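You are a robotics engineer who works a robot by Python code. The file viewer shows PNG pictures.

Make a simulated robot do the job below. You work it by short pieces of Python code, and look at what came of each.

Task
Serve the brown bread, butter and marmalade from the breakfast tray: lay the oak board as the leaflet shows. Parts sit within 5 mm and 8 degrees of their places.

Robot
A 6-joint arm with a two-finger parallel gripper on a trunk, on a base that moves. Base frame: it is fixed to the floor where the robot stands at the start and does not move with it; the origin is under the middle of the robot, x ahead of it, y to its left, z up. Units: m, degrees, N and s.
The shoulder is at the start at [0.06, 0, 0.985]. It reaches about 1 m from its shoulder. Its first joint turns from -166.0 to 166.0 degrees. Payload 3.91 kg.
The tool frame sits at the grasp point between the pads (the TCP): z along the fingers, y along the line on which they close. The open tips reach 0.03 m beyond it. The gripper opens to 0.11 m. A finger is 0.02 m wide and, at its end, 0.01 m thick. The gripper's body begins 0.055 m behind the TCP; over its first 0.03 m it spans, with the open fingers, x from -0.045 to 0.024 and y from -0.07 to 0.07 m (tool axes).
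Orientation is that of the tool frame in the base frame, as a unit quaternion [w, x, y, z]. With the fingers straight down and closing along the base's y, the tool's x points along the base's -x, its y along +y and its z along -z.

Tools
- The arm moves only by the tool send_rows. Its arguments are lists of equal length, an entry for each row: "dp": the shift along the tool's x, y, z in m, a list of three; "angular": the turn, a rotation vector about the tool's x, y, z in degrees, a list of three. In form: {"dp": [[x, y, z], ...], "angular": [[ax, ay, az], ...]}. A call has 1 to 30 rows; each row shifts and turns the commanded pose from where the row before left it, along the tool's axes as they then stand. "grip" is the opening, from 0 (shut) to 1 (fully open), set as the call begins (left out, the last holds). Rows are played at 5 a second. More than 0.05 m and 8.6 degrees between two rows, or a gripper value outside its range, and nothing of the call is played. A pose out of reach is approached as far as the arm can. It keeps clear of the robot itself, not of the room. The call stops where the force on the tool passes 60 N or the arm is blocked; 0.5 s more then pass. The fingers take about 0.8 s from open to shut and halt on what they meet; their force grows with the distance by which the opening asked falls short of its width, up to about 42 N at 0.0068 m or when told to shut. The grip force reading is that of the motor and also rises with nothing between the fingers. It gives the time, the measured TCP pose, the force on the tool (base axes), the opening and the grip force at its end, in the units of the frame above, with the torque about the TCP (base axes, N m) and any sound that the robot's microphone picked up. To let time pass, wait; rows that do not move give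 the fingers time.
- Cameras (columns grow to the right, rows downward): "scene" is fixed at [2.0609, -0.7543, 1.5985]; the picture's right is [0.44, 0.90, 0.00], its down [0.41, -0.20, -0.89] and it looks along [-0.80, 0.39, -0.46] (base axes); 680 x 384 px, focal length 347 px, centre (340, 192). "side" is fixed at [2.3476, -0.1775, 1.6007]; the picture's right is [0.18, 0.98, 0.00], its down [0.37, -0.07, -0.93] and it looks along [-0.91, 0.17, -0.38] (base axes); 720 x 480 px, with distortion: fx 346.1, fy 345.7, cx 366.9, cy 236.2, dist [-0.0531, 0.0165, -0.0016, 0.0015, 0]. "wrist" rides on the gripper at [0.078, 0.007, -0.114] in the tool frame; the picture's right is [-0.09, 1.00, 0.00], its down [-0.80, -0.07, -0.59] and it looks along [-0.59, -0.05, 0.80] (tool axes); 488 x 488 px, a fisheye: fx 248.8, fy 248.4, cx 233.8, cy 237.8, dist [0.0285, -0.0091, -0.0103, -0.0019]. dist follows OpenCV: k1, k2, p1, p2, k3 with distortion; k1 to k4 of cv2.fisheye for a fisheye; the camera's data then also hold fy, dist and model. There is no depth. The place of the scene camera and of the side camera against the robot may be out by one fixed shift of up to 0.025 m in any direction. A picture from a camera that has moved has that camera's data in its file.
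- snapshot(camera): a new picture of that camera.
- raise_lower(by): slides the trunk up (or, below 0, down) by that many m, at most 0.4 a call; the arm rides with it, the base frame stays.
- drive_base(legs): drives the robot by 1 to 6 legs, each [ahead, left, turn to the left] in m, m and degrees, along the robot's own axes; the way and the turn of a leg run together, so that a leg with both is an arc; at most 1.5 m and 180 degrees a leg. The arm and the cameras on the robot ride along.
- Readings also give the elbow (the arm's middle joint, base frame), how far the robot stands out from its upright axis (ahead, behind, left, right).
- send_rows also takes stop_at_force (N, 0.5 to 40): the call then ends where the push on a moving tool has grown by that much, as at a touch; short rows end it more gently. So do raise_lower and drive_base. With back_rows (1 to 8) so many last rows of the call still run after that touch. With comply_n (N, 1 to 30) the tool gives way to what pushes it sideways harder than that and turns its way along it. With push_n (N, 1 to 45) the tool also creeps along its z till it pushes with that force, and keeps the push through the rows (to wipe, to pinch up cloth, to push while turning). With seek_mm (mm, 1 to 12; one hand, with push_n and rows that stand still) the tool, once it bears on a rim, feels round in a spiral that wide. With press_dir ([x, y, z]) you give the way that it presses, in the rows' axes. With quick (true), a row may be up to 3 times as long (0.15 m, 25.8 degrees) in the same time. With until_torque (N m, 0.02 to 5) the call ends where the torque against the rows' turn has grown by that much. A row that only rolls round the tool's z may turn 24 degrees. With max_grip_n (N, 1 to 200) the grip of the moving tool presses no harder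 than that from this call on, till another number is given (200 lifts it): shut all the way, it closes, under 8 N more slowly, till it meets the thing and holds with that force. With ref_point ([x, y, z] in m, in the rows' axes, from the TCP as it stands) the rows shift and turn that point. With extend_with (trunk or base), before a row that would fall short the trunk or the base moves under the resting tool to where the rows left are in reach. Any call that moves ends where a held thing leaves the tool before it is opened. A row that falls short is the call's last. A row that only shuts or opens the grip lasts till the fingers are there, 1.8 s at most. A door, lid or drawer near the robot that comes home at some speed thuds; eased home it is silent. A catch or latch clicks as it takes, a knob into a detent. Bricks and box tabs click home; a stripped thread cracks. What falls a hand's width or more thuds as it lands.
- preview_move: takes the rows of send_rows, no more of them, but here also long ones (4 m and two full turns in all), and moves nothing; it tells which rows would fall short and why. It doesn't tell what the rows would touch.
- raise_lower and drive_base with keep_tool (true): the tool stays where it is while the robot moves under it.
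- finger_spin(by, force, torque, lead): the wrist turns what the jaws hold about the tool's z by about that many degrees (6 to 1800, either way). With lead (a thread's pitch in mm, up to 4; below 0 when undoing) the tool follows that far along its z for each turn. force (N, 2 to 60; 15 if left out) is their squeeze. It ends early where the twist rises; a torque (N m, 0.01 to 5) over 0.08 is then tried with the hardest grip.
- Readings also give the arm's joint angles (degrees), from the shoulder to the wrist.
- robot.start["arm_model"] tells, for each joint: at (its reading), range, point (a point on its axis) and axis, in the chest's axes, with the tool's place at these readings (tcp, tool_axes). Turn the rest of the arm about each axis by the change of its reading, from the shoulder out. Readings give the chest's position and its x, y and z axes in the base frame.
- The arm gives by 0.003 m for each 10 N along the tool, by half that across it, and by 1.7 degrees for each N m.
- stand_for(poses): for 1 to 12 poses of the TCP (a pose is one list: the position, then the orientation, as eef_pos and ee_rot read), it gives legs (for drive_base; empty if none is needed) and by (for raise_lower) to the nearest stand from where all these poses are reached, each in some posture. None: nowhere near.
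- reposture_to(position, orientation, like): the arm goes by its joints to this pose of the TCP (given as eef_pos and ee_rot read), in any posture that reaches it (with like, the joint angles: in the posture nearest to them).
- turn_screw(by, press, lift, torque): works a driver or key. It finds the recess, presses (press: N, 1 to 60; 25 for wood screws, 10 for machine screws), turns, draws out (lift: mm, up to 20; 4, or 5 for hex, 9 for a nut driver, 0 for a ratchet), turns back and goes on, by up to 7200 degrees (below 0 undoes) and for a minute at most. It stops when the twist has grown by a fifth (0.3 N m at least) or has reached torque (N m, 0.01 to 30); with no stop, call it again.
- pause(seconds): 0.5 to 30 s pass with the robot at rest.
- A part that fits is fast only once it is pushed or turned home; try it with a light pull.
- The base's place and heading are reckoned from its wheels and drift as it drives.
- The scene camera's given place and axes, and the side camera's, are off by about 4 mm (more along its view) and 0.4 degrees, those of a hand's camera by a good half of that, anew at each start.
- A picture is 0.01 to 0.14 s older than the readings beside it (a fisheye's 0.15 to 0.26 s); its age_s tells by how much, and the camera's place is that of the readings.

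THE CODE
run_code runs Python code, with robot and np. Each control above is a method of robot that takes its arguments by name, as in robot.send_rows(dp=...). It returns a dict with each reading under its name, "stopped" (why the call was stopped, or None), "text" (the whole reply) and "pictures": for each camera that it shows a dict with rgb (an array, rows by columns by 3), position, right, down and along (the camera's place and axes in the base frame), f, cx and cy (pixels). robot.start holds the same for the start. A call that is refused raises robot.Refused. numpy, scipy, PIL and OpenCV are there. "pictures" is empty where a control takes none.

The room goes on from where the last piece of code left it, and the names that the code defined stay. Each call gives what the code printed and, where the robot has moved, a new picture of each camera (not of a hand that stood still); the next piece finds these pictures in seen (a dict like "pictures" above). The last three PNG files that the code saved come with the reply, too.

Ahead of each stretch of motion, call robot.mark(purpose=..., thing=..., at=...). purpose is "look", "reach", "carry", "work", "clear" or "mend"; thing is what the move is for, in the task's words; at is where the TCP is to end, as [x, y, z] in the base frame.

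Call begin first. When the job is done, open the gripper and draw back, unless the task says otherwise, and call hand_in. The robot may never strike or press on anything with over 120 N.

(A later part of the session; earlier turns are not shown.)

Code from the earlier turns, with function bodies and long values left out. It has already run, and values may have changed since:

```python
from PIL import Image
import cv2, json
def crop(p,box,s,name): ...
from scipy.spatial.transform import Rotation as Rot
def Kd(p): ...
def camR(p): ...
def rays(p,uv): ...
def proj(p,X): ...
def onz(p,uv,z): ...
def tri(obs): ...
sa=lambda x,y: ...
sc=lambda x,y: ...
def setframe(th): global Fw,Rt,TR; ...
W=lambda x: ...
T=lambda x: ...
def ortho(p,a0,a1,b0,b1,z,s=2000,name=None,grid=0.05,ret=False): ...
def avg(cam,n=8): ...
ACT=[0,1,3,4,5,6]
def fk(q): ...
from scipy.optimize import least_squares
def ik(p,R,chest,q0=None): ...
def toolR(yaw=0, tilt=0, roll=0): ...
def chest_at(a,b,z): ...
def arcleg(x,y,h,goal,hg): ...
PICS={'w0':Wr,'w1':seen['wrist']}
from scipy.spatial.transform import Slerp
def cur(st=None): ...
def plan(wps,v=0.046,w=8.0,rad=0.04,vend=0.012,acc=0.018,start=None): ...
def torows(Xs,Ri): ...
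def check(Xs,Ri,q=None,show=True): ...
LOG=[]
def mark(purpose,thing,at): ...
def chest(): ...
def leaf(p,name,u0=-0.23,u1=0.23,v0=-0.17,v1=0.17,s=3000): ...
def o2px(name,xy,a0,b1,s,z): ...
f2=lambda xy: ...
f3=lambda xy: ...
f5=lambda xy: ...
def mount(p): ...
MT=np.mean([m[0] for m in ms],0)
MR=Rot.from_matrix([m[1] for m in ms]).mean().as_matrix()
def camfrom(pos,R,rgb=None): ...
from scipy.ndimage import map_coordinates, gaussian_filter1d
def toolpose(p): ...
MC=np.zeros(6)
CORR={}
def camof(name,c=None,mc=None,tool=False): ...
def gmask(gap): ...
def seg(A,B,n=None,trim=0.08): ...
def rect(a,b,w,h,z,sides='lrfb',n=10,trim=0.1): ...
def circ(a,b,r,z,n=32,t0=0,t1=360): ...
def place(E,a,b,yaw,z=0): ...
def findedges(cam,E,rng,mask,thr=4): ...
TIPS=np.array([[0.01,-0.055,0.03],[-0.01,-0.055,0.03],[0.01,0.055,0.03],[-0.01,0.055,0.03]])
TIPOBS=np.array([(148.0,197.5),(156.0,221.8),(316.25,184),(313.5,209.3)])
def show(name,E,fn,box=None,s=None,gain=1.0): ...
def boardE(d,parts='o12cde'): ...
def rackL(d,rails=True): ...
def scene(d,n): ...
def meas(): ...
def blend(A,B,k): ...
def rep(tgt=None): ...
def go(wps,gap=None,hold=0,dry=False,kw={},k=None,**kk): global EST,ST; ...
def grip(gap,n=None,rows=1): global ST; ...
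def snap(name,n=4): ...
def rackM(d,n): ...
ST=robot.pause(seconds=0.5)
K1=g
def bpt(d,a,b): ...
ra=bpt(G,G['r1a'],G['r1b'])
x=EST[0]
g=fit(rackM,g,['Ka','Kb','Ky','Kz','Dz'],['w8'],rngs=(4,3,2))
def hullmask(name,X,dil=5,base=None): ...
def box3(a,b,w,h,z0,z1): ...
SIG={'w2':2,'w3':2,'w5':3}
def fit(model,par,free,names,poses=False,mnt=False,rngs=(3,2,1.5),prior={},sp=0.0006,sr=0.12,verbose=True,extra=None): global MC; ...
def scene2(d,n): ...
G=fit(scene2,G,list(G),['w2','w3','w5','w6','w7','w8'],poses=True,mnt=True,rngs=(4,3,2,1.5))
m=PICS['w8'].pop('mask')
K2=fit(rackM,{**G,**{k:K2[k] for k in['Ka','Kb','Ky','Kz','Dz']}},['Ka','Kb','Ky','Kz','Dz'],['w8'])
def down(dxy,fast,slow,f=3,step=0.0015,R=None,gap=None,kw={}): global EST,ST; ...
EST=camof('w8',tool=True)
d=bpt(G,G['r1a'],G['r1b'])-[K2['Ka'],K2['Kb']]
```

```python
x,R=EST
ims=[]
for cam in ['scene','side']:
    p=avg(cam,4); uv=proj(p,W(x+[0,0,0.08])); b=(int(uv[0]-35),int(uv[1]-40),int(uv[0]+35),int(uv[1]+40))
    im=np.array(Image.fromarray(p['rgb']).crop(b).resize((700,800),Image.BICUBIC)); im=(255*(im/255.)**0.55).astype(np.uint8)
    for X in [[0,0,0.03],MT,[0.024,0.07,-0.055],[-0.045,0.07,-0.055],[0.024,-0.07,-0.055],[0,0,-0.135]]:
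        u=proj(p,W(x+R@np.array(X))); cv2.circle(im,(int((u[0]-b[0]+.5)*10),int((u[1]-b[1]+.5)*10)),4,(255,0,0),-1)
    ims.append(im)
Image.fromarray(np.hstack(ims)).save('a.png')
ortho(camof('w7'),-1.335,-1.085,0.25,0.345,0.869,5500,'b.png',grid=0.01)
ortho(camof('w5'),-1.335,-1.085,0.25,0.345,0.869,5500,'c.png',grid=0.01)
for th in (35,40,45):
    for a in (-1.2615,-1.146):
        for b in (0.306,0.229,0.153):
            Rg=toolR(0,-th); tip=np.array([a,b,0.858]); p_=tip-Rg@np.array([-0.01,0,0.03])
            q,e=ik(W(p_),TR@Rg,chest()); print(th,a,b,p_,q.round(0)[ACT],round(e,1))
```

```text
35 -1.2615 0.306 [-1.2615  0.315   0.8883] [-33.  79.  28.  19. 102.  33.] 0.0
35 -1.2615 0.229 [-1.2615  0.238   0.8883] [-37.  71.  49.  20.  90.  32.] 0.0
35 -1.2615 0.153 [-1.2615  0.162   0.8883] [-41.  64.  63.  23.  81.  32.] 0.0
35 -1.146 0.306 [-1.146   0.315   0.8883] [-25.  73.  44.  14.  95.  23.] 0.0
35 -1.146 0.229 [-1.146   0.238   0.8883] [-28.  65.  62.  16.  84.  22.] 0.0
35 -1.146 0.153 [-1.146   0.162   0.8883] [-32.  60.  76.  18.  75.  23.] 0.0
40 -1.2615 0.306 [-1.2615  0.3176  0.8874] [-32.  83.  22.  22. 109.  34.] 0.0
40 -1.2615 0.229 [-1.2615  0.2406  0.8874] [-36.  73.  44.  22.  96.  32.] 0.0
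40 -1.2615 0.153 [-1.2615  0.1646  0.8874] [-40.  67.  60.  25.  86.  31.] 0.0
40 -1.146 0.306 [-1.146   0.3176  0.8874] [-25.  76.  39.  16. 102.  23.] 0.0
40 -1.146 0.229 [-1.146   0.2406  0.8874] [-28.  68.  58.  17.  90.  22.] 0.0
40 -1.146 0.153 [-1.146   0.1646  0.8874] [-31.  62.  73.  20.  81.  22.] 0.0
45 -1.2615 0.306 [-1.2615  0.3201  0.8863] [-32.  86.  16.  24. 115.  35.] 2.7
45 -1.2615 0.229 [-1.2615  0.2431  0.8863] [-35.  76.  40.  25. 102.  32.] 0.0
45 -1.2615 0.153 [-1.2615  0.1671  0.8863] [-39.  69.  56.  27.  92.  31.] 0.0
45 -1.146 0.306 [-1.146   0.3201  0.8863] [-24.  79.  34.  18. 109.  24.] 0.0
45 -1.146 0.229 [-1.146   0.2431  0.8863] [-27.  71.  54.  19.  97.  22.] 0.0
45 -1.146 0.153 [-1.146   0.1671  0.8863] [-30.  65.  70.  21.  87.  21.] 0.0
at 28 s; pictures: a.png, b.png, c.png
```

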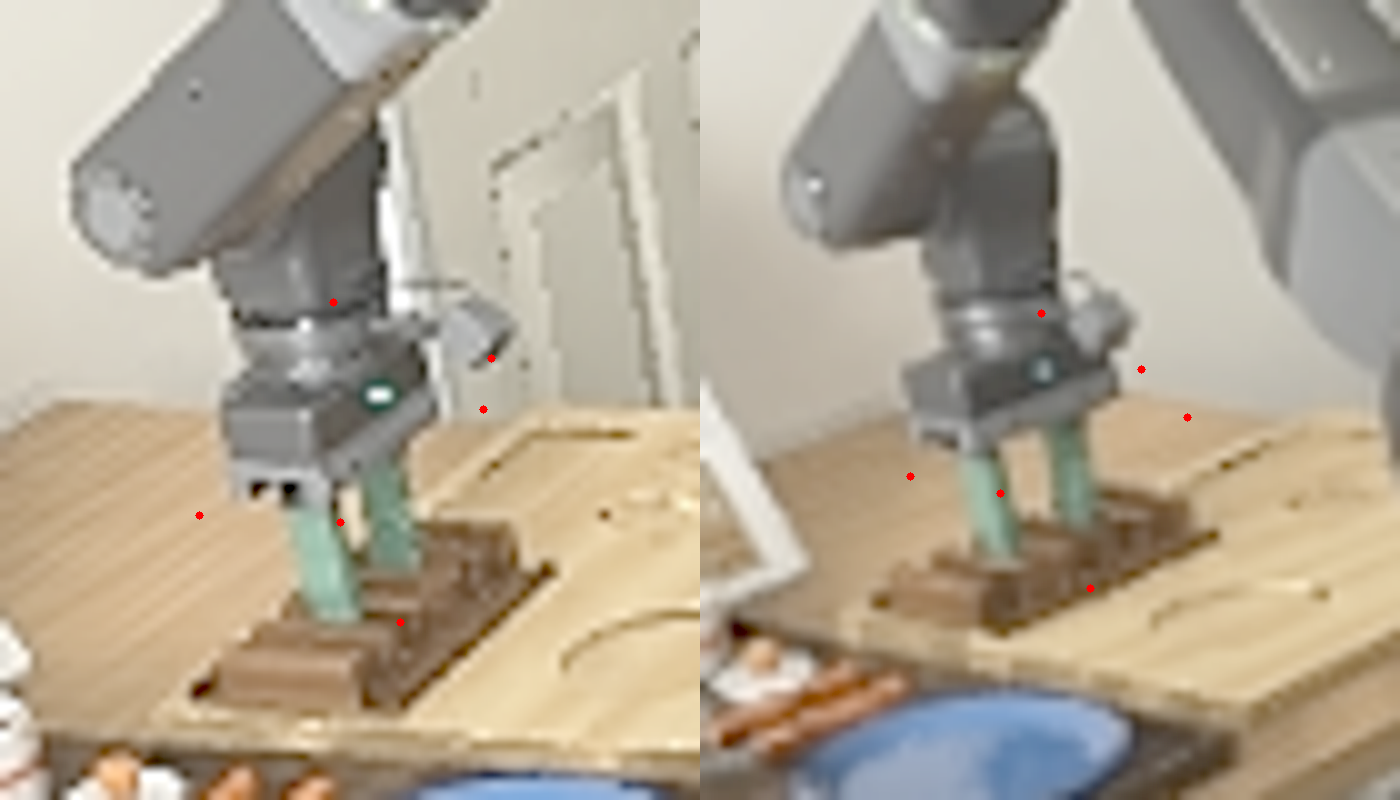

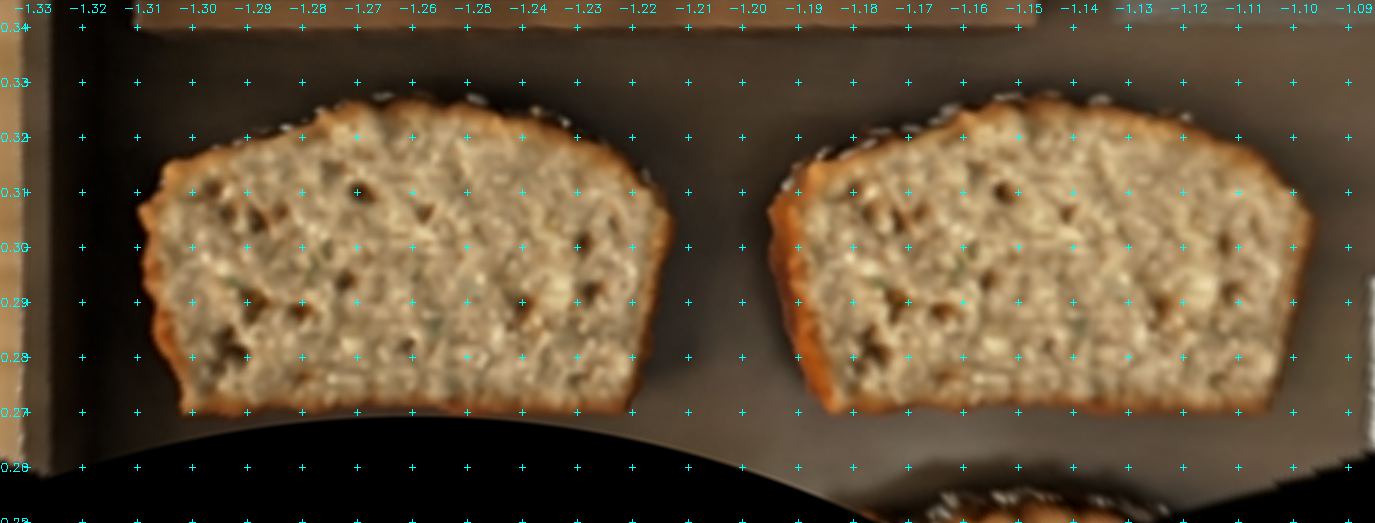

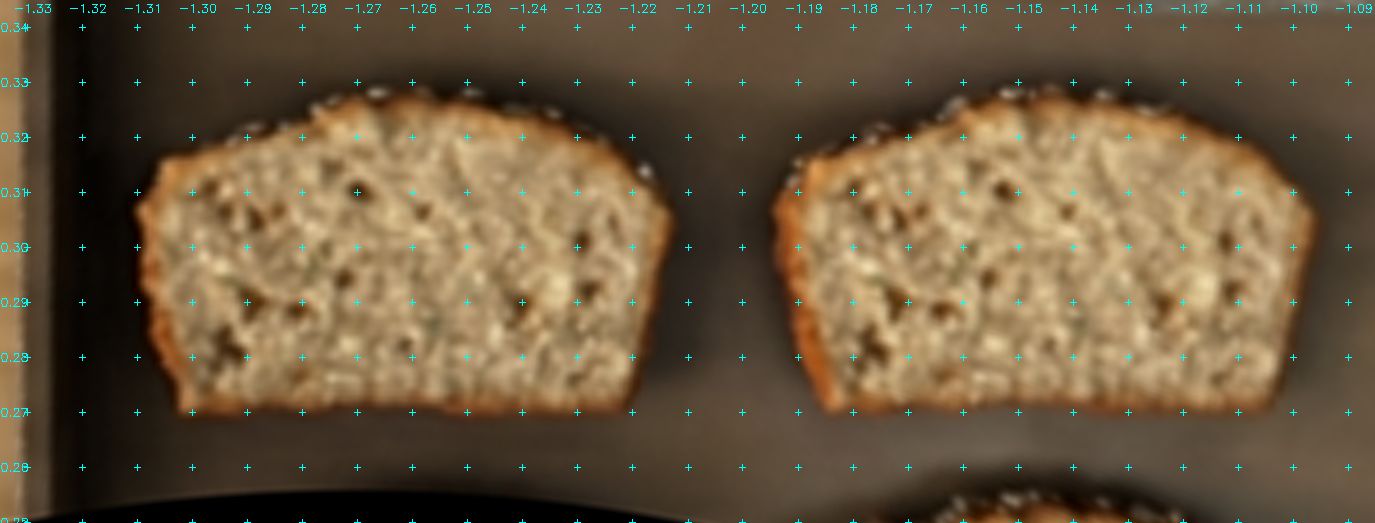

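```python
def rackM(d,n): return place(rackL(d),d['Ka'],d['Kb'],d['Ky'],d['Kz'])
mark('clear','bread rack',EST[0]+[0,0,0.06])
grip(0.050,rows=3)
snap('w9')
PICS['w9']['mask']=hullmask('w9',box3(-0.7086,.3502,.166,.108,.862,.876)+box3(-0.7086,.3502,.164,.068,.876,.893),3)
fit(lambda d,n:boardE(d,'o2cde'),G,[],['w9'],poses=True)
PICS['w9'].pop('mask')
RK=dict(G); RK.update(Ka=-0.7086,Kb=0.3502,Ky=0,Kz=G['Kz']+0.006,Dz=G['Dz']+0.006)
RK=fit(rackM,RK,['Ka','Kb','Ky','Kz','Dz'],['w9'])
EST=camof('w9',tool=True)
def slice_tcp(a,b,th,zt=0.858):
    Rg=toolR(0,-th); return np.array([a,b,zt])-Rg@np.array([-0.01,0,0.03]),Rg
p1,Rg=slice_tcp(-1.1447,0.153,45)
x=EST[0]
wp=[([x[0],x[1],0.945],EST[1],0.012),([x[0]-0.04,x[1]-0.02,0.985],None,0.03),(p1+[0.04,0.02,0.085],None,0.05),(p1+[0,0,0.035],Rg)]
go(wp[:1],v=0.03,vend=0.04)
mark('reach','bread slice',p1)
go(wp[1:],gap=0.106,hold=3)
snap('s1a')
ortho(camof('s1a'),-1.335,-1.03,0.085,0.27,0.869,4500,'a.png',grid=0.01);
```

```text
t 29.2 meas [-0.7091  0.3508  0.9064] err mm [-0.4 -0.2  0.2] deg [-0.08  0.05  0.13] F [-0.8 -0.1 -0.1] M [ 0.01 -0.03  0.03] gap 0.0494 gf 0.1 stopped None chest z 1.1051
   > mean force: [-0.68, 0.22, 0.1]

[('w9', 88, 0.1)]
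   w9 [-1.1 -0.4  0.3] [ 0.01 -0.03 -0.03]
Ka=-0.7097(0.1) Kb=0.3502(0.1) Ky=0.0010(1.6) Kz=0.8755(0.4) Dz=0.8931(0.2)
[('w9', 112, 0.32)]
t 30.1 meas [-0.708   0.3505  0.944 ] err mm [ 1.8 -0.1 -1. ] deg [ 0.02 -0.01  0.08] F [0.7 0.1 0.4] M [ 0.01 -0.01  0.02] gap 0.0494 gf 0.1 stopped None chest z 1.105
t 34.1 meas [-1.1445  0.1676  0.9229] err mm [0.2 0.5 1.6] deg [0.02 0.12 0.02] F [-0.5  0.2 -0.1] M [-0.01 -0.01  0.  ] gap 0.1059 gf 0.0 stopped None chest z 1.1042
   > mean force: [0.11, -0.04, 0.08]
at 34 s; pictures: scene, wrist, side, a.png
```

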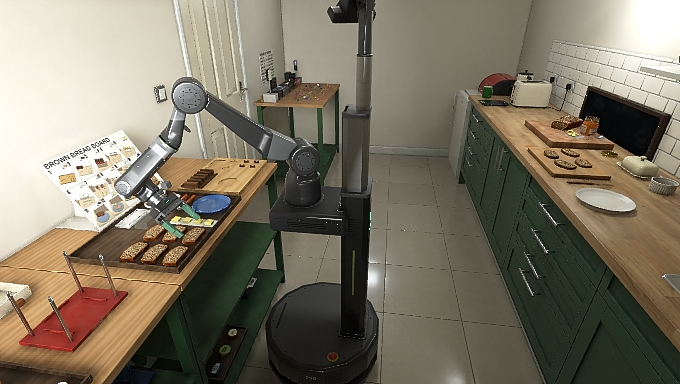

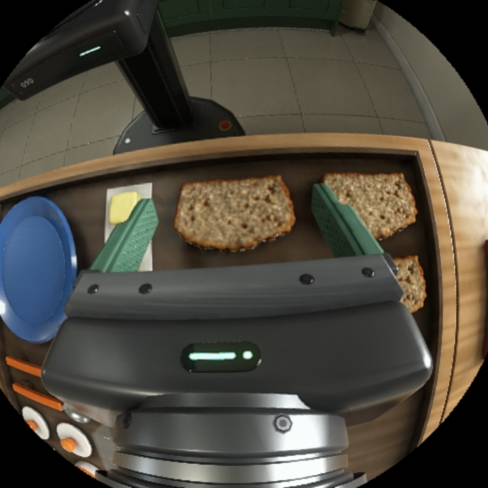

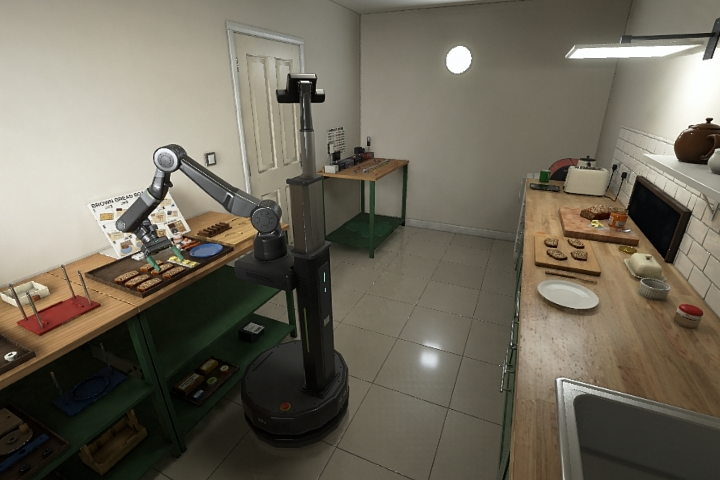

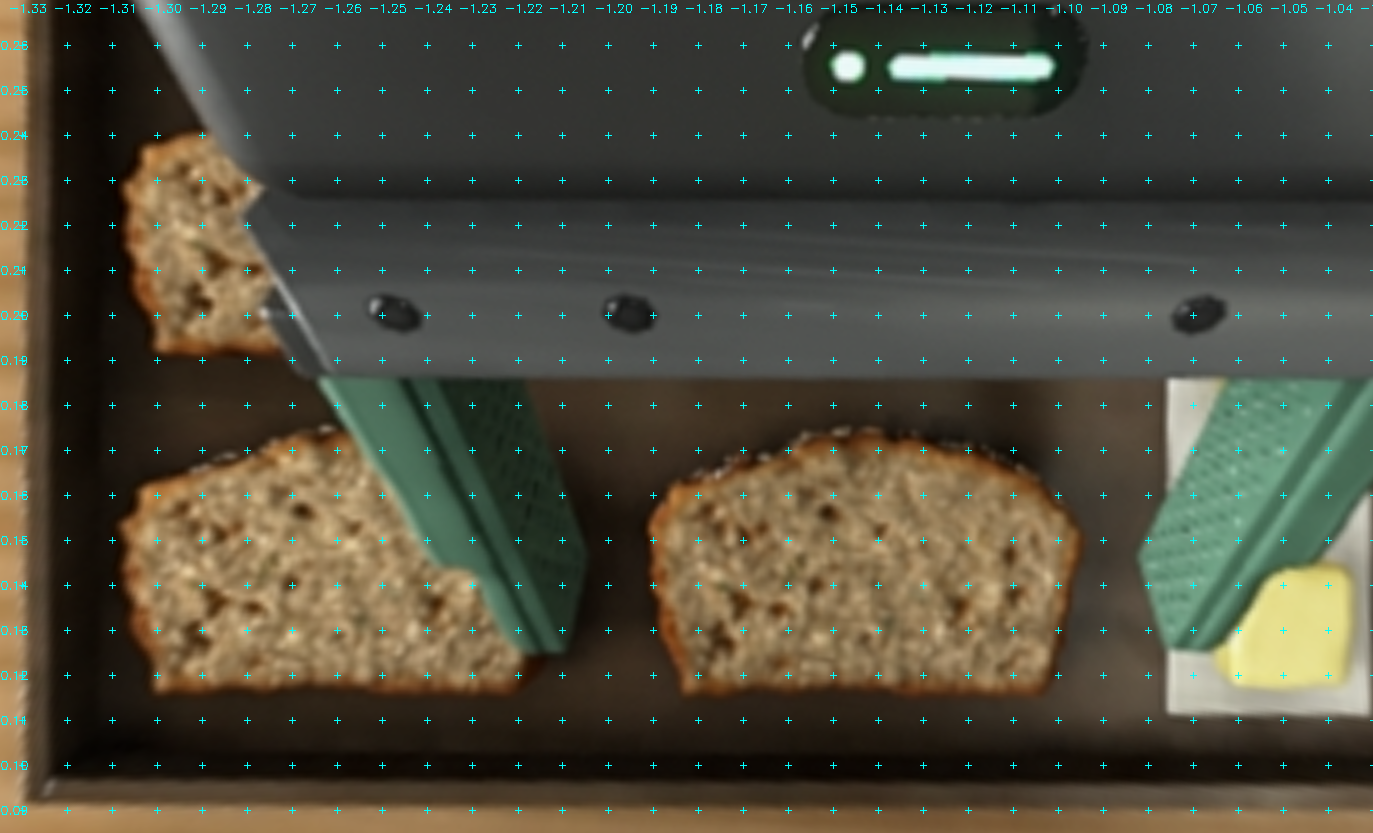

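```python
from scipy.ndimage import gaussian_filter
SU,SV=np.meshgrid(np.arange(-0.052,0.0521,0.0005),np.arange(-0.004,0.0601,0.0005))
outline=np.array([(-0.0385,0.002),(0.0385,0.002),(0.0455,0.036),(0.037,0.046),(0.018,0.052),(0,0.054),(-0.012,0.052),(-0.041,0.043),(-0.045,0.034)])
SM=np.zeros(SU.shape,np.uint8); cv2.fillPoly(SM,[np.int32(np.c_[(outline[:,0]+0.052)/0.0005,(outline[:,1]+0.004)/0.0005].round())],1); SM=SM>0
def sample(cam,o,R):
    X=o+SU[...,None]*R[:,0]+SV[...,None]*R[:,1]
    uv=proj(cam,W(X)); g=cam['rgb'].astype(float).mean(2)
    return map_coordinates(np.log(g+15),[uv[...,1],uv[...,0]],order=1,mode='nearest'),uv
def bp(im,m,s):
    m=m.astype(float); f=lambda x,k:gaussian_filter(x*m,k)/(gaussian_filter(m,k)+1e-6)
    o=f(im,s)-f(im,max(8,3*s)); return o/o[m>0].std()
TEMPL=sample(camof('w7'),np.array([-1.2615,0.270,0.869]),np.eye(3))[0]
def fitslice(name,o,R,dof=(0,1,2,3,4,5),sig=(6,3,1.5,1.0),verbose=True):
    cam=camof(name); gm=gmask(PICS[name]['st']['finger_gap']); x=np.zeros(len(dof)); c=np.array([0,0.028,0])
    def un(x):
        f=np.zeros(6); f[list(dof)]=x; R2=R@Rot.from_rotvec(f[3:]/40).as_matrix(); return o+R@c+R@f[:3]/1000-R2@c,R2
    for s in sig:
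        uv=np.clip(sample(cam,*un(x))[1].round().astype(int),0,487); m=SM&(gm[uv[...,1],uv[...,0]]>0); t=bp(TEMPL,m,s)
        r_=least_squares(lambda x:np.r_[(bp(sample(cam,*un(x))[0],m,s)-t)[m][::3],x*(2 if s>2 else 0.05)],x,diff_step=None,max_nfev=20); x=r_.x
    o2,R2=un(x)
    if verbose: print(name,'slice base mid',o2,'rot vs guess (slice axes)',Rot.from_matrix(R.T@R2).as_rotvec(degrees=True).round(2),'ncc %.2f'%(1-np.mean(r_.fun[:-len(x)]**2)/2),'seen %.2f'%(m.sum()/SM.sum()))
    return o2,R2
o,R=fitslice('s1a',np.array([-1.143,0.116,0.869]),np.eye(3),dof=(0,1,2,5))
o6,R6=fitslice('s1a',o,R)
fitslice('w5',np.array([-1.2615,0.270,0.869]),np.eye(3));fitslice('w5',np.array([-1.1447,0.270,0.869]),np.eye(3));fitslice('w7',np.array([-1.1447,0.270,0.869]),np.eye(3));
print(EST)
```

```text
s1a slice base mid [-1.1433  0.1158  0.8684] rot vs guess (slice axes) [ 0.   0.  -0.3] ncc 0.98 seen 1.00
s1a slice base mid [-1.1433  0.1158  0.8684] rot vs guess (slice axes) [-0.11 -0.03  0.01] ncc 0.98 seen 1.00
w5 slice base mid [-1.2617  0.2703  0.8694] rot vs guess (slice axes) [ 0.03  0.44 -0.04] ncc 0.99 seen 1.00
w5 slice base mid [-1.1445  0.2703  0.8691] rot vs guess (slice axes) [0.14 0.16 0.03] ncc 0.97 seen 1.00
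w7 slice base mid [-1.1443  0.27    0.8686] rot vs guess (slice axes) [0.09 0.15 0.02] ncc 0.97 seen 1.00
(array([-1.1446,  0.1674,  0.9222]), array([[ 0.0011, -1.    , -0.0007],
       [-0.7073, -0.0002, -0.7069],
       [ 0.7069,  0.0013, -0.7073]]))
at 34 s; pictures: none, as the robot has not moved
```

```python
def slice_grasp(o,R,th,da=0.0):
    yaw=np.degrees(np.arctan2(R[1,0],R[0,0])); Rg=toolR(yaw,-th)
    tip=o+R@np.array([da,0.036,0]); tip[2]=o[2]-0.0105
    return tip-Rg@np.array([-0.01,0,0.03]),Rg
pg,Rg=slice_grasp(o,R,45); print(pg)
go([(pg+[0,0,0.022],Rg,0.005),(pg,Rg)],kw=dict(stop_at_force=4))
if not ST['stopped']:
    grip(0,n=12,rows=2)
    snap('s1b'); o2,R2=fitslice('s1b',o,R)
    print('in hand',EST[1].T@(o2-EST[0]))
```

```text
[-1.143   0.1659  0.8862]
t 36.1 meas [-1.1441  0.1668  0.8861] err mm [-1.1  0.8 -0. ] deg [0.14 0.17 0.3 ] F [-0.3  0.5  0.5] M [ 0.01 -0.02  0.01] gap 0.1059 gf 0.1 stopped None chest z 1.1043
t 37.6 meas [-1.1432  0.1672  0.8862] err mm [0.1 1.  0. ] deg [ 0.11 -0.08 -0.02] F [ 0.7 -0.3  2.2] M [-0.07 -0.04 -0.01] gap 0.097 gf 9.9 stopped None chest z 1.1043
   > mean force: [0.09, 0.19, 1.26]
s1b slice base mid [-1.144   0.1159  0.8682] rot vs guess (slice axes) [-1.19 -0.   -0.35] ncc 0.96 seen 0.99
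in hand [0.0229 0.0005 0.0482]
at 38 s; pictures: scene, wrist, side
```

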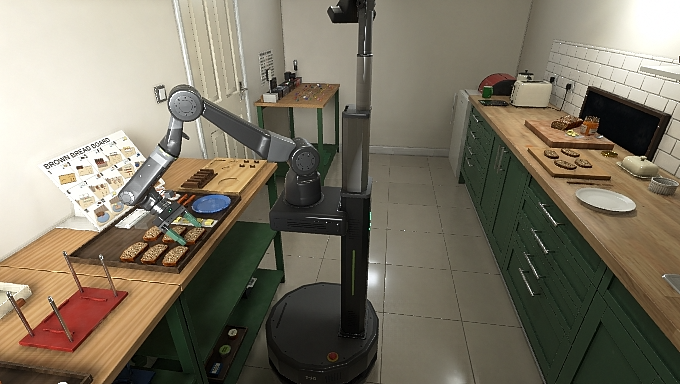

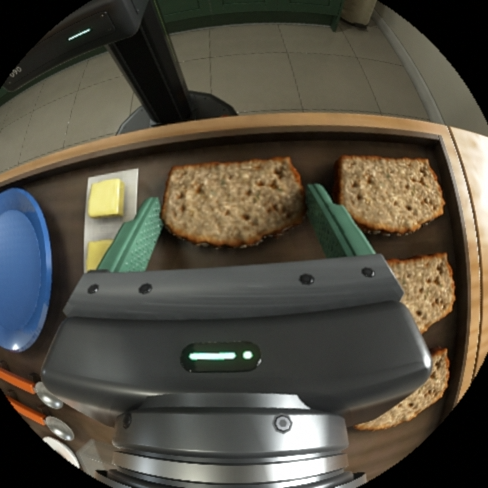

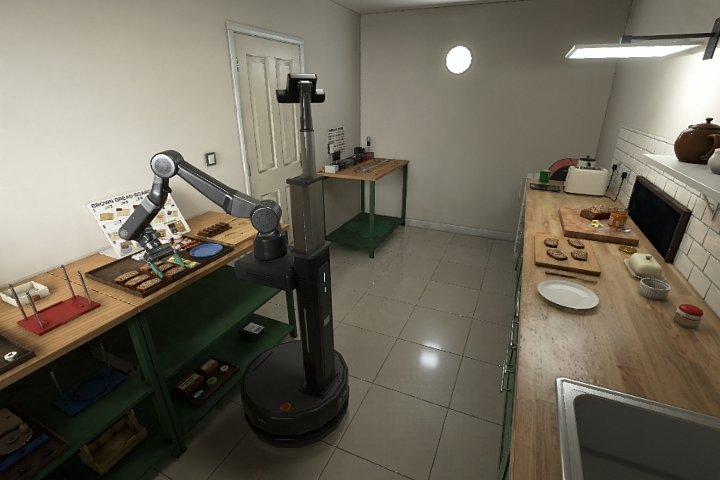

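```python
RP=np.array([[0,0,1.],[1,0,0],[0,1,0]])
def inhand(o,R): return EST[1].T@(o-EST[0]),EST[1].T@R
def toolfor(o,R,H): Rt_=R@H[1].T; return o-Rt_@H[0],Rt_
def slot(i,z,K=None):
    K=K or RK; Rz=Rot.from_euler('z',K['Ky']).as_matrix()
    return np.array([K['Ka'],K['Kb'],z])+Rz@np.array([(i-2)*K['Dp']+0.00625,0,0]),Rz@RP
Hs=inhand(o2,R2)
ph,Rh=toolfor(*slot(0,0.902),Hs); print(ph,Rh)
x=EST[0]
wp=[(x+[0,0,0.03],EST[1],0.01),(x+[0.03,0.01,0.11],None,0.05),(ph+[-0.02,-0.01,0.06],None,0.04),(ph+[0,0,0.02],Rh,0.01),(ph,Rh)]
Xs,Ri,Q=go(wp,dry=True); print(Q[:,ACT].round(0))
dp,an=torows(Xs,Ri); print(robot.preview_move(dp=dp,angular=an)['text'])
```

```text
[-0.7446  0.3503  0.9519] [[ 0.6918  0.0019 -0.7221]
 [ 0.0069 -1.      0.004 ]
 [-0.7221 -0.0078 -0.6918]]
rows 19 max err 0.0 max step [ 5.  5.  6.  3.  5. 12.] min [ -30.   42.   53.   14.   68. -126.] max [25. 64. 83. 41. 88. 22.] end [  25.   64.   53.   41.   87. -126.]
[[ -30.   64.   70.   21.   87.   21.]
 [ -30.   62.   71.   21.   88.   22.]
 [ -29.   58.   73.   20.   88.   18.]
 [ -29.   53.   75.   18.   86.   12.]
 [ -27.   48.   78.   17.   83.    5.]
 [ -24.   46.   80.   15.   80.   -3.]
 [ -20.   44.   82.   14.   76.  -13.]
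 [ -16.   43.   83.   14.   73.  -23.]
 [ -12.   42.   83.   15.   70.  -33.]
 [  -7.   42.   83.   17.   68.  -44.]
 [  -2.   42.   82.   19.   68.  -56.]
 [   2.   43.   79.   22.   68.  -67.]
 [   7.   45.   77.   25.   70.  -79.]
 [  12.   47.   73.   29.   73.  -89.]
 [  16.   49.   68.   32.   77.  -99.]
 [  20.   53.   62.   35.   82. -108.]
 [  23.   57.   57.   38.   86. -116.]
 [  24.   60.   54.   40.   88. -122.]
 [  25.   63.   53.   41.   88. -125.]
 [  25.   64.   53.   41.   87. -126.]]
every row is in reach
at 38 s; pictures: scene, wrist, side
```

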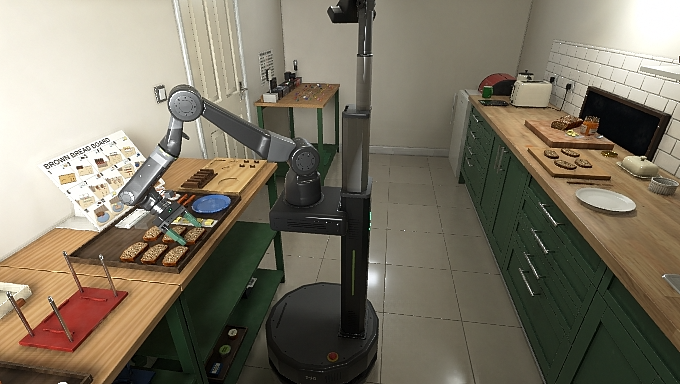

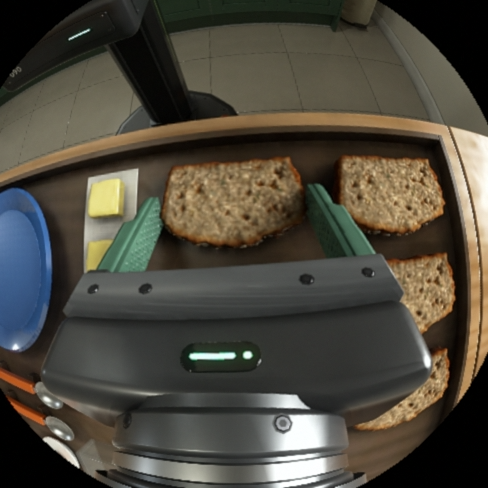

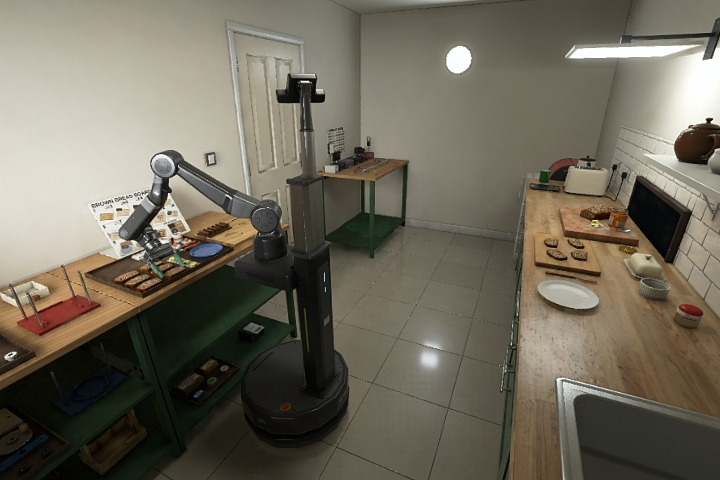

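```python
mark('carry','bread slice',ph-[0,0,0.033])
go(wp,hold=3)
snap('s1c')
o3,R3=fitslice('s1c',EST[0]+EST[1]@Hs[0],EST[1]@Hs[1])
def slicehull(o,R): return [o+R@np.array([u*1.08,v,w]) for u,v in [(-.039,-0.001),(.039,-0.001),(.046,.036),(.04,.05),(0,.059),(-.04,.05),(-.046,.036)] for w in(0,-.013)]
PICS['s1c']['mask']=hullmask('s1c',slicehull(o3,R3),3)
def rackside(d,n):
    E=[]; h=d['Dz']-d['Kz']; t=0.0138
    for i in range(6):
        a=(i-2.5)*d['Dp']
        E.append(rect(a,0,t,0.068,h,'lr',n=8,trim=.1)); E.append(rect(a,0,t,0.068,h,'fb',n=2,trim=.35))
    for s in(-1,1): E.append(rect(0,s*(d['Kh']-d['Kt'])/2,d['Kw'],d['Kt'],0,'f' if s<0 else 'b',n=14,trim=.04))
    return place(np.vstack(E),d['Ka'],d['Kb'],d['Ky'],d['Kz'])
show('s1c',np.vstack([rackside(RK,0),boardE(G)]),'a.png',box=(60,0,420,280),gain=1.4)
print(slot(0,0.902)[0])
```

```text
t 42.8 meas [-0.7435  0.3497  0.9516] err mm [ 1.1 -0.7 -0.3] deg [ 0.02  0.12 -0.25] F [ 0.4 -0.7 -1.2] M [-0.01 -0.01  0.  ] gap 0.097 gf 10.4 stopped None chest z 1.105
   > mean force: [-0.45, 0.14, -0.61]
s1c slice base mid [-0.7631  0.3503  0.9023] rot vs guess (slice axes) [ 1.64 -0.14 -0.18] ncc 0.88 seen 0.99
[-0.7636  0.3502  0.902 ]
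at 43 s; pictures: scene, wrist, side, a.png
```

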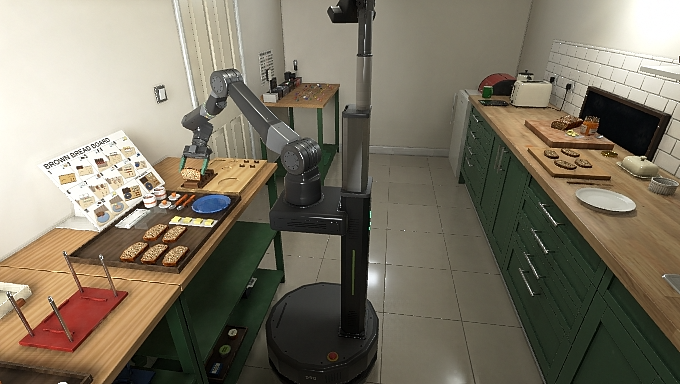

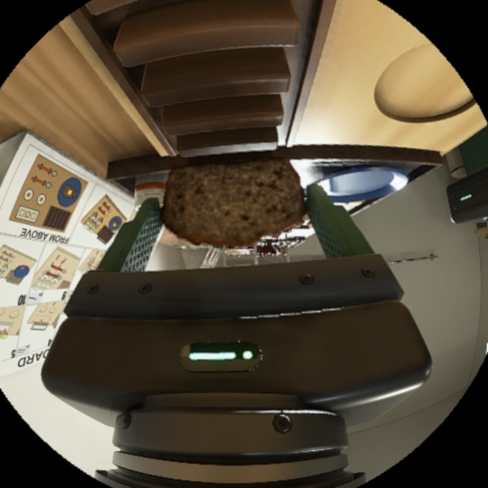

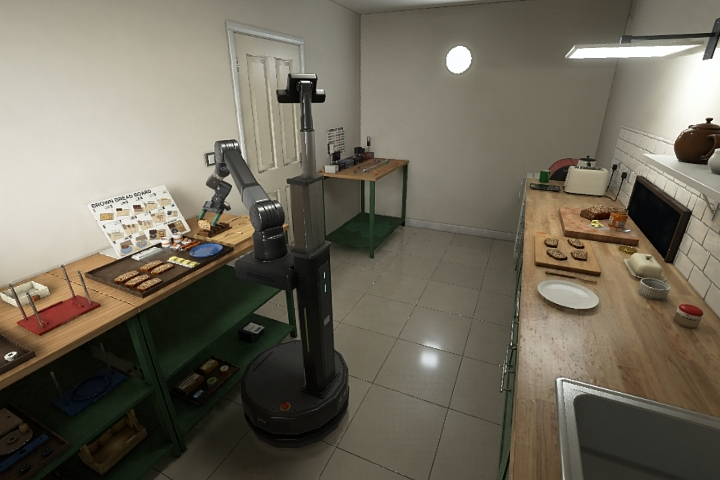

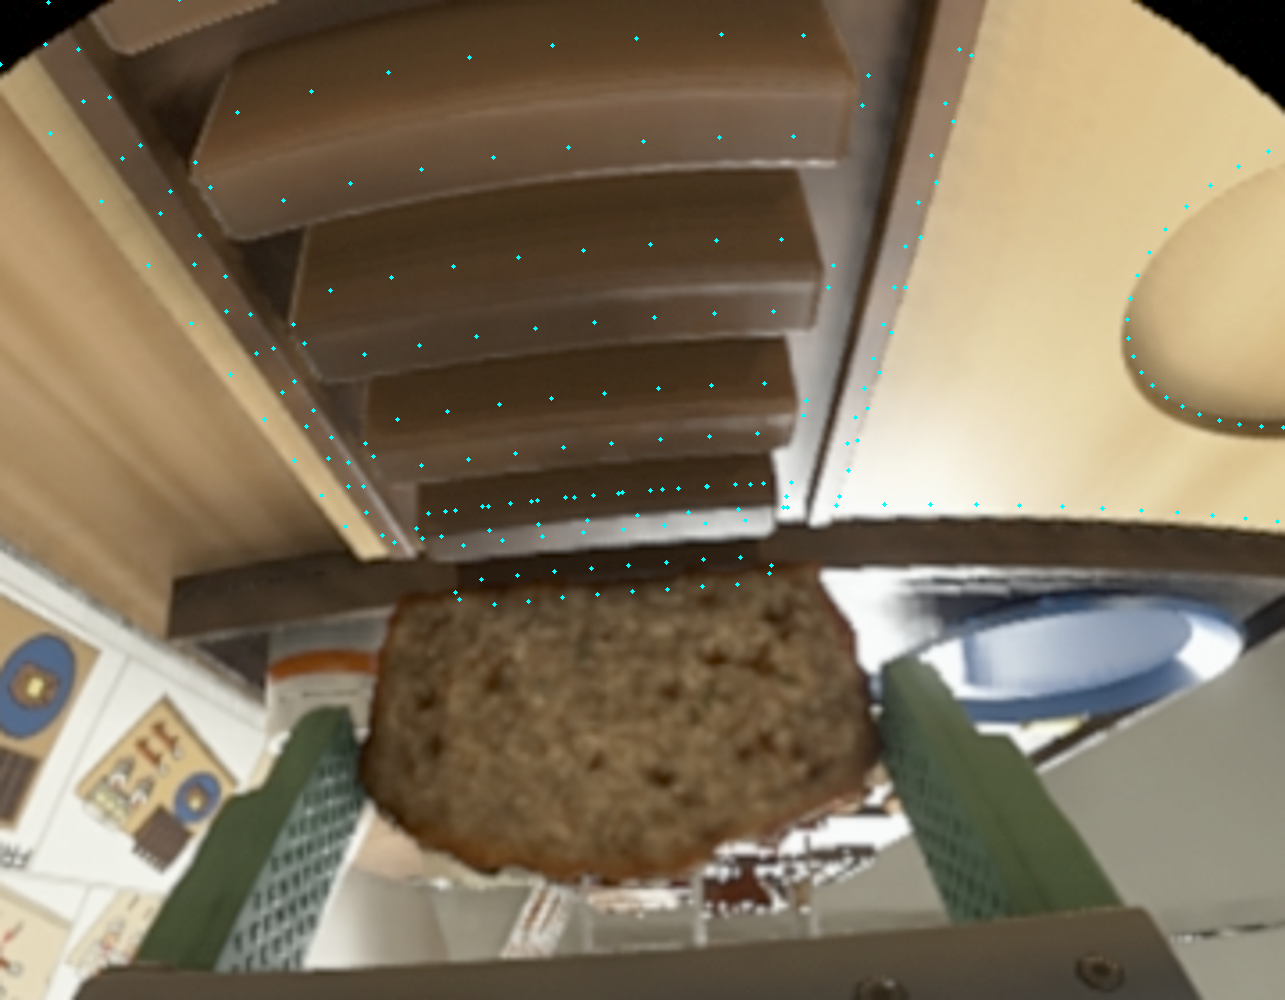

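```python
cp=lambda x,y:(60+x/3.571-.5,y/3.571-.5)
pts=[];uvs=[]
for i,sa_,sb_,uv in [(4,-1,1,(233,240)),(4,-1,-1,(845,163)),(4,1,1,(188,180)),(4,1,-1,(858,88)),(3,-1,1,(320,383)),(3,-1,-1,(815,329)),(3,1,1,(290,322)),(3,1,-1,(824,272)),(2,-1,-1,(790,447)),(1,-1,1,(435,561)),(1,-1,-1,(775,535)),(1,1,-1,(778,508)),(1,1,1,(418,535))]:
    pts.append([RK['Ka']+(i-2.5)*0.0301+sa_*0.0069,RK['Kb']+sb_*0.034,RK['Dz']]); uvs.append(cp(*uv))
pts.append([G['Ba']-G['Bw']/2,G['Bb']+G['Bh']/2,G['Bz']]); uvs.append(cp(361,558))
pts=np.array(pts);uvs=np.array(uvs)
for srot in (0.002,0.05):
    r_=least_squares(lambda c:np.r_[(proj(camof('s1c',c),W(pts))-uvs).ravel(),c[3:]/srot],np.zeros(6),x_scale=1e-3)
    print((r_.x[:3]*1000).round(1),np.degrees(r_.x[3:]).round(2),r_.fun.round(1))
CORR['s1c']=r_.x; SIG['s1c']=10
def m1(d,n): return np.vstack([rackside(d,n),boardE(G,'oc')])
fit(m1,RK,[],['s1c'],poses=True,rngs=(3,2,1.5))
show('s1c',m1(RK,0),'a.png',box=(0,0,488,280),gain=1.4)
q=np.array(ST['joint angles']); a,b,_=fk(q); print(T(chest()[0]+chest()[1]@a),EST[0])
```

```text
[ 5.2 -0.9 -0.2] [ 0.01 -0.01 -0.03] [ 1.2  2.  -0.6  2.9  0.1 -3.4  0.3 -2.7  0.9  1.2 -0.6  2.  -0.8  1.9  0.4 -1.   0.1  1.  -1.   0.3 -0.4 -0.7  0.7 -2.7 -1.6 -1.1  0.9 -0.3  0.1
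 -0.1 -0.2]
[ 5.1 -1.1 -0.3] [ 0.17 -0.1  -0.14] [ 1.1  2.  -0.8  2.8  0.1 -3.5  0.  -2.8  1.   1.2 -0.6  2.1 -0.8  1.8  0.4 -0.9  0.2  1.2 -0.9  0.3 -0.2 -0.5  0.9 -2.6 -1.5 -1.1  1.2 -0.3  0.1
 -0.  -0. ]

[('s1c', 148, 0.19)]
   s1c [ 3.1 -0.6 -1.9] [ 0.05 -0.07 -0.16]
[-0.7443  0.3472  0.9527] [-0.7439  0.3499  0.9517]
at 43 s; pictures: a.png
```

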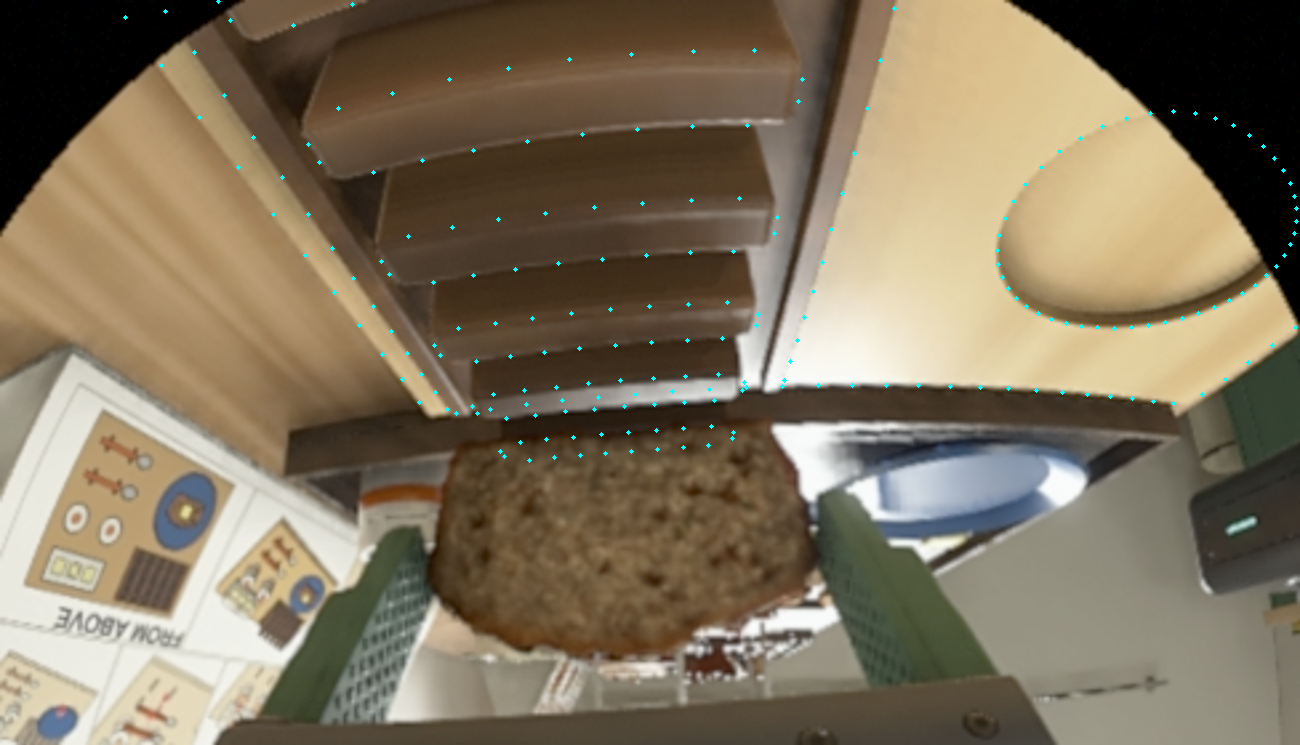

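```python
def rackside(d,n,i0=0):
    E=[]; h=d['Dz']-d['Kz']; t=0.0127
    for i in range(max(1,i0),6):
        a=(i-2.5)*d['Dp']
        E.append(rect(a,0,t,0.067,h,'lr',n=8,trim=.1)); E.append(rect(a,0,t,0.067,h,'fb',n=2,trim=.35))
    for s in(-1,1): E.append(rect(0,s*(d['Kh']-d['Kt'])/2,d['Kw'],d['Kt'],0,'f' if s<0 else 'b',n=14,trim=.04))
    return place(np.vstack(E),d['Ka'],d['Kb'],d['Ky'],d['Kz'])
def m1(d,n): return np.vstack([rackside(d,n),boardE(G,'oc')])
g=fit(m1,RK,['Ka','Kb','Dz'],['s1c'],poses=True,rngs=(3,2,1.5),prior=dict(Ka=.0007,Kb=.0007,Dz=.0007))
xe,Re=camof('s1c',tool=True)
o3,R3=fitslice('s1c',xe+Re@Hs[0],Re@Hs[1])
print('slot',slot(0,0.9,g)[0],'slice rot vs slot',Rot.from_matrix(RP.T@R3).as_rotvec(degrees=True))
c0=CORR['s1c'].copy()
fit(lambda d,n:rackside(d,n),RK,[],['s1c'],poses=True,rngs=(2,1.5))
fit(lambda d,n:boardE(G,'oc'),RK,[],['s1c'],poses=True,rngs=(2,1.5))
CORR['s1c']=c0
show('s1c',m1(g,0),'a.png',box=(90,0,340,180),gain=1.6)
```

```text
Ka=-0.7096(0.4) Kb=0.3502(0.2) Dz=0.8930(0.2)
[('s1c', 155, 0.18)]
   s1c [ 3.7 -0.5 -2. ] [ 0.03 -0.   -0.34]
s1c slice base mid [-0.7593  0.3499  0.9004] rot vs guess (slice axes) [ 1.64 -0.14 -0.18] ncc 0.88 seen 0.99
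slot [-0.7635  0.3501  0.9   ] slice rot vs slot [ 1.7144 -0.5669 -0.1285]

[('s1c', 91, 0.15)]
   s1c [ 3.7 -1.  -1.9] [ 0.34  0.07 -0.23]

[('s1c', 61, 0.16)]
   s1c [ 4.   0.1 -2.3] [-0.18 -0.12 -0.4 ]
at 43 s; pictures: a.png
```

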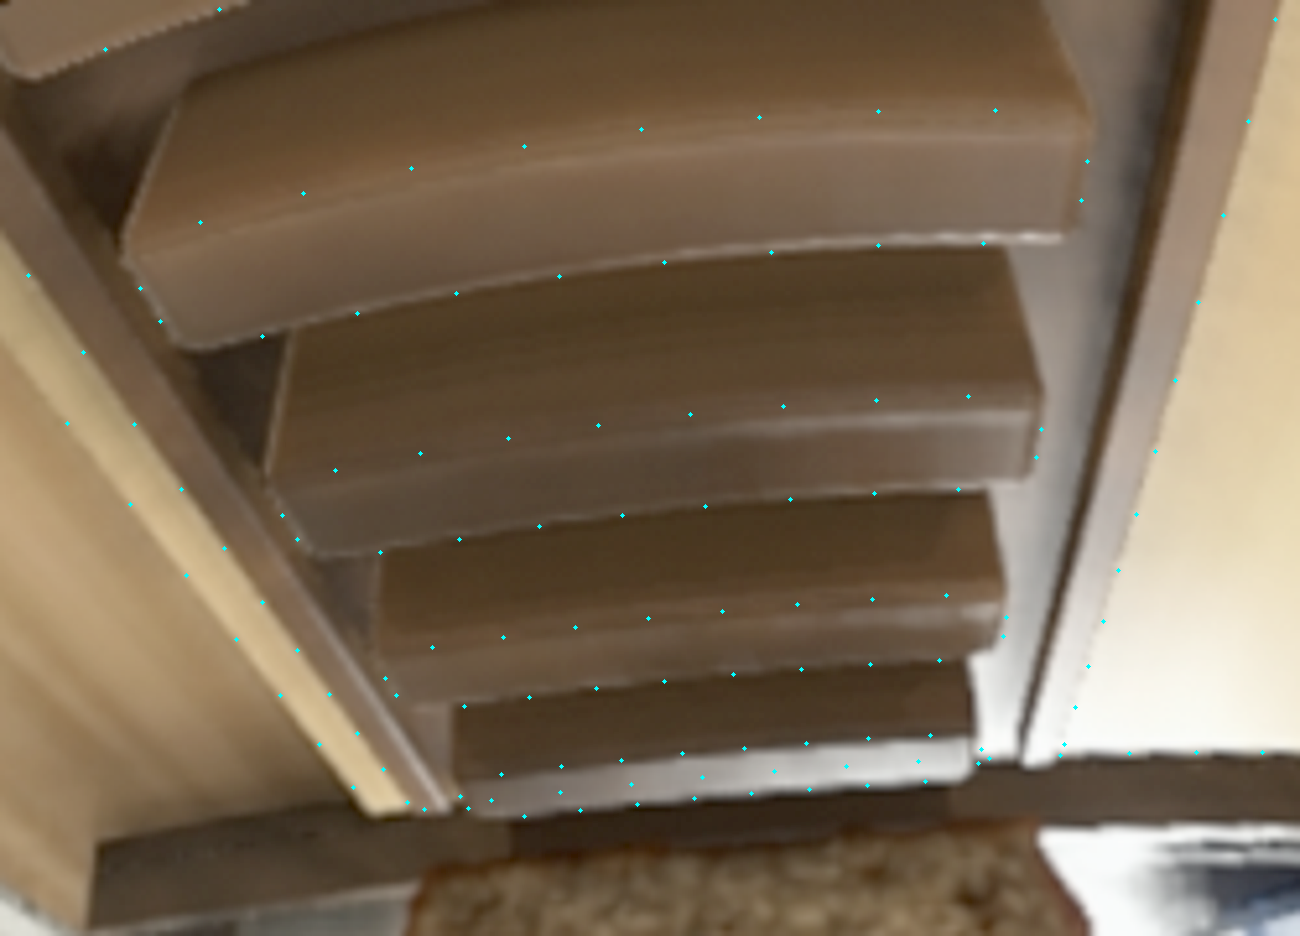

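```python
def down(x1,R1,fast,slow,f=3,step=0.0015,kw={},n1=2):
    """go to (x1,R1), sink 'fast' in 5 mm rows, then up to 'slow' more in short rows, all with a force stop"""
    global ST,EST
    x,R0_=EST; x1=np.array(x1,float); Xs=[x];Ri=[R0_]; sl=Slerp([0,1],Rot.from_matrix([R0_,R1]))
    n1=max(n1,int(np.ceil(np.linalg.norm(x1-x)/0.005)))
    for i in range(1,n1+1):
        t=i/n1; Xs.append(x+(x1-x)*[1-(1-t)**2,1-(1-t)**2,t]); Ri.append(sl(t).as_matrix())
    for L,st in((fast,0.005),(slow,step)):
        m=int(np.ceil(L/st-1e-6))
        for i in range(m): Xs.append(Xs[-1]-[0,0,L/m]); Ri.append(R1)
    dp,an=torows(np.array(Xs),np.array(Ri))
    off=EST[0]-meas()[0]
    ST=robot.send_rows(dp=dp,angular=an,stop_at_force=f,**kw); LOG.append(ST['text']); rep((Xs[-1],R1))
    z=meas()[0][2]+off[2]
    EST=(np.r_[Xs[-1][:2],z],R1) if ST['stopped'] else (Xs[-1],R1)
    if np.linalg.norm(meas()[0]+off-EST[0])>0.003: EST=(meas()[0]+off,meas()[1])
    print('EST',EST[0])
def rep(tgt=None):
    p,R=meas(); s='t %.1f meas %s'%(ST['t'],p)
    if tgt is not None: s+=' err mm %s deg %s'%(((p-tgt[0])*1000).round(1),Rot.from_matrix(R@tgt[1].T).as_rotvec(degrees=True).round(2))
    print(s,'F',T(ST['ft_force']).round(1),'M',T(ST['ft_torque']).round(2),'gap',ST['finger_gap'],'gf',ST['grip_force'],'stopped',(ST['stopped'] or '')[:75])
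    known=('t:','eef_pos','ee_rot','ft_','finger_gap','grip_force','joint','elbow','trunk','robot x','stands','chest','stopped')
    for l in ST['text'].split('\n'):
        if not l.startswith(known): print('   >',l)
EST=(xe,Re)
R3b=R3@Rot.from_euler('x',-0.3,degrees=True).as_matrix()
Hs=inhand(o3,R3b)
x1,R1=toolfor(*slot(0,0.897,g),Hs); print(x1-EST[0])
down(x1,R1,0.022,0.012,f=3)
print('slice base',EST[0]+EST[1]@Hs[0])
```

```text
[-0.0054  0.0003 -0.0029]
t 44.2 meas [-0.7477  0.3493  0.9438] err mm [-2.2 -0.4 31. ] deg [-0.03  0.25  0.18] F [0.  0.  0.8] M [0.01 0.01 0.03] gap 0.097 gf 10.0 stopped stopped in row 5: the force on the tool changed by as much as was asked; th
EST [-0.7456  0.3497  0.9419]
slice base [-0.7635  0.3501  0.8921]
at 44 s; pictures: scene, wrist, side
```

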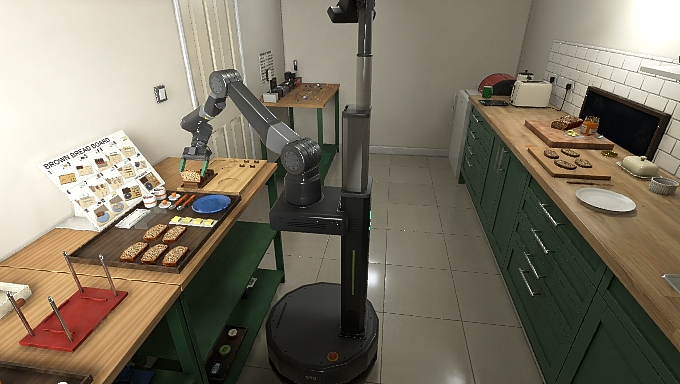

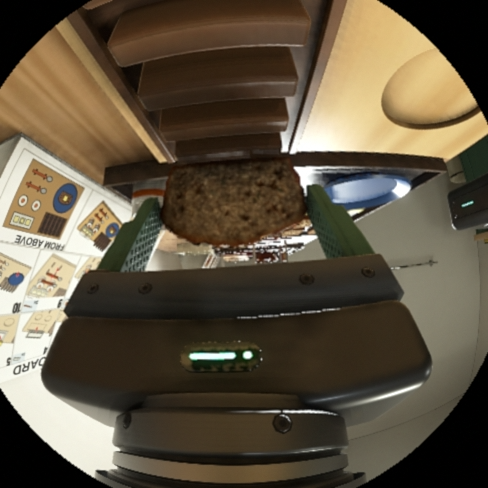

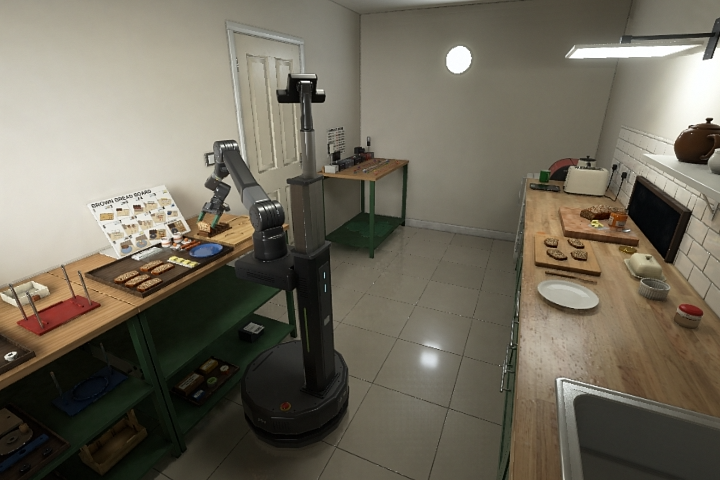

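```python
snap('s1d'); SIG['s1d']=10
PICS['s1d']['mask']=hullmask('s1d',slicehull(EST[0]+EST[1]@Hs[0],EST[1]@Hs[1]),3)
fit(m1,g,[],['s1d'],poses=True,rngs=(5,3,2,1.5))
xe,Re=camof('s1d',tool=True)
o4,R4=fitslice('s1d',xe+Re@Hs[0],Re@Hs[1])
print('slice rot vs slot',Rot.from_matrix(RP.T@R4).as_rotvec(degrees=True))
def sliceE(o,R):
    P=[(-.041,0),(.0405,0),(.0485,.036),(0.02,.054),(0,.0565),(-.043,.046),(-.0485,.036)]
    return np.vstack([seg(o+R@[*P[i],w],o+R@[*P[(i+1)%7],w],6) for i in range(7) for w in (0,)]+[seg(o+R@[*P[0],-.0125],o+R@[*P[1],-.0125],6)])
show('s1d',np.vstack([m1(g,0),sliceE(o4,R4)]),'a.png',box=(130,80,330,260),gain=1.9)
show('s1d',np.array([[0,0,0,1,0,0.]]),'b.png',box=(130,80,330,260),gain=1.9)
p=avg('scene',4); crop(p,(165,145,235,200),18,'c.png')
```

```text
[('s1d', 144, 0.35)]
   s1d [0.4 0.8 0.1] [-0.12  0.31 -0.37]
s1d slice base mid [-0.7633  0.3509  0.8924] rot vs guess (slice axes) [ 0.14 -0.09 -0.05] ncc 0.87 seen 0.99
slice rot vs slot [ 0.4531 -0.3978 -0.1643]
at 44 s; pictures: a.png, b.png, c.png
```

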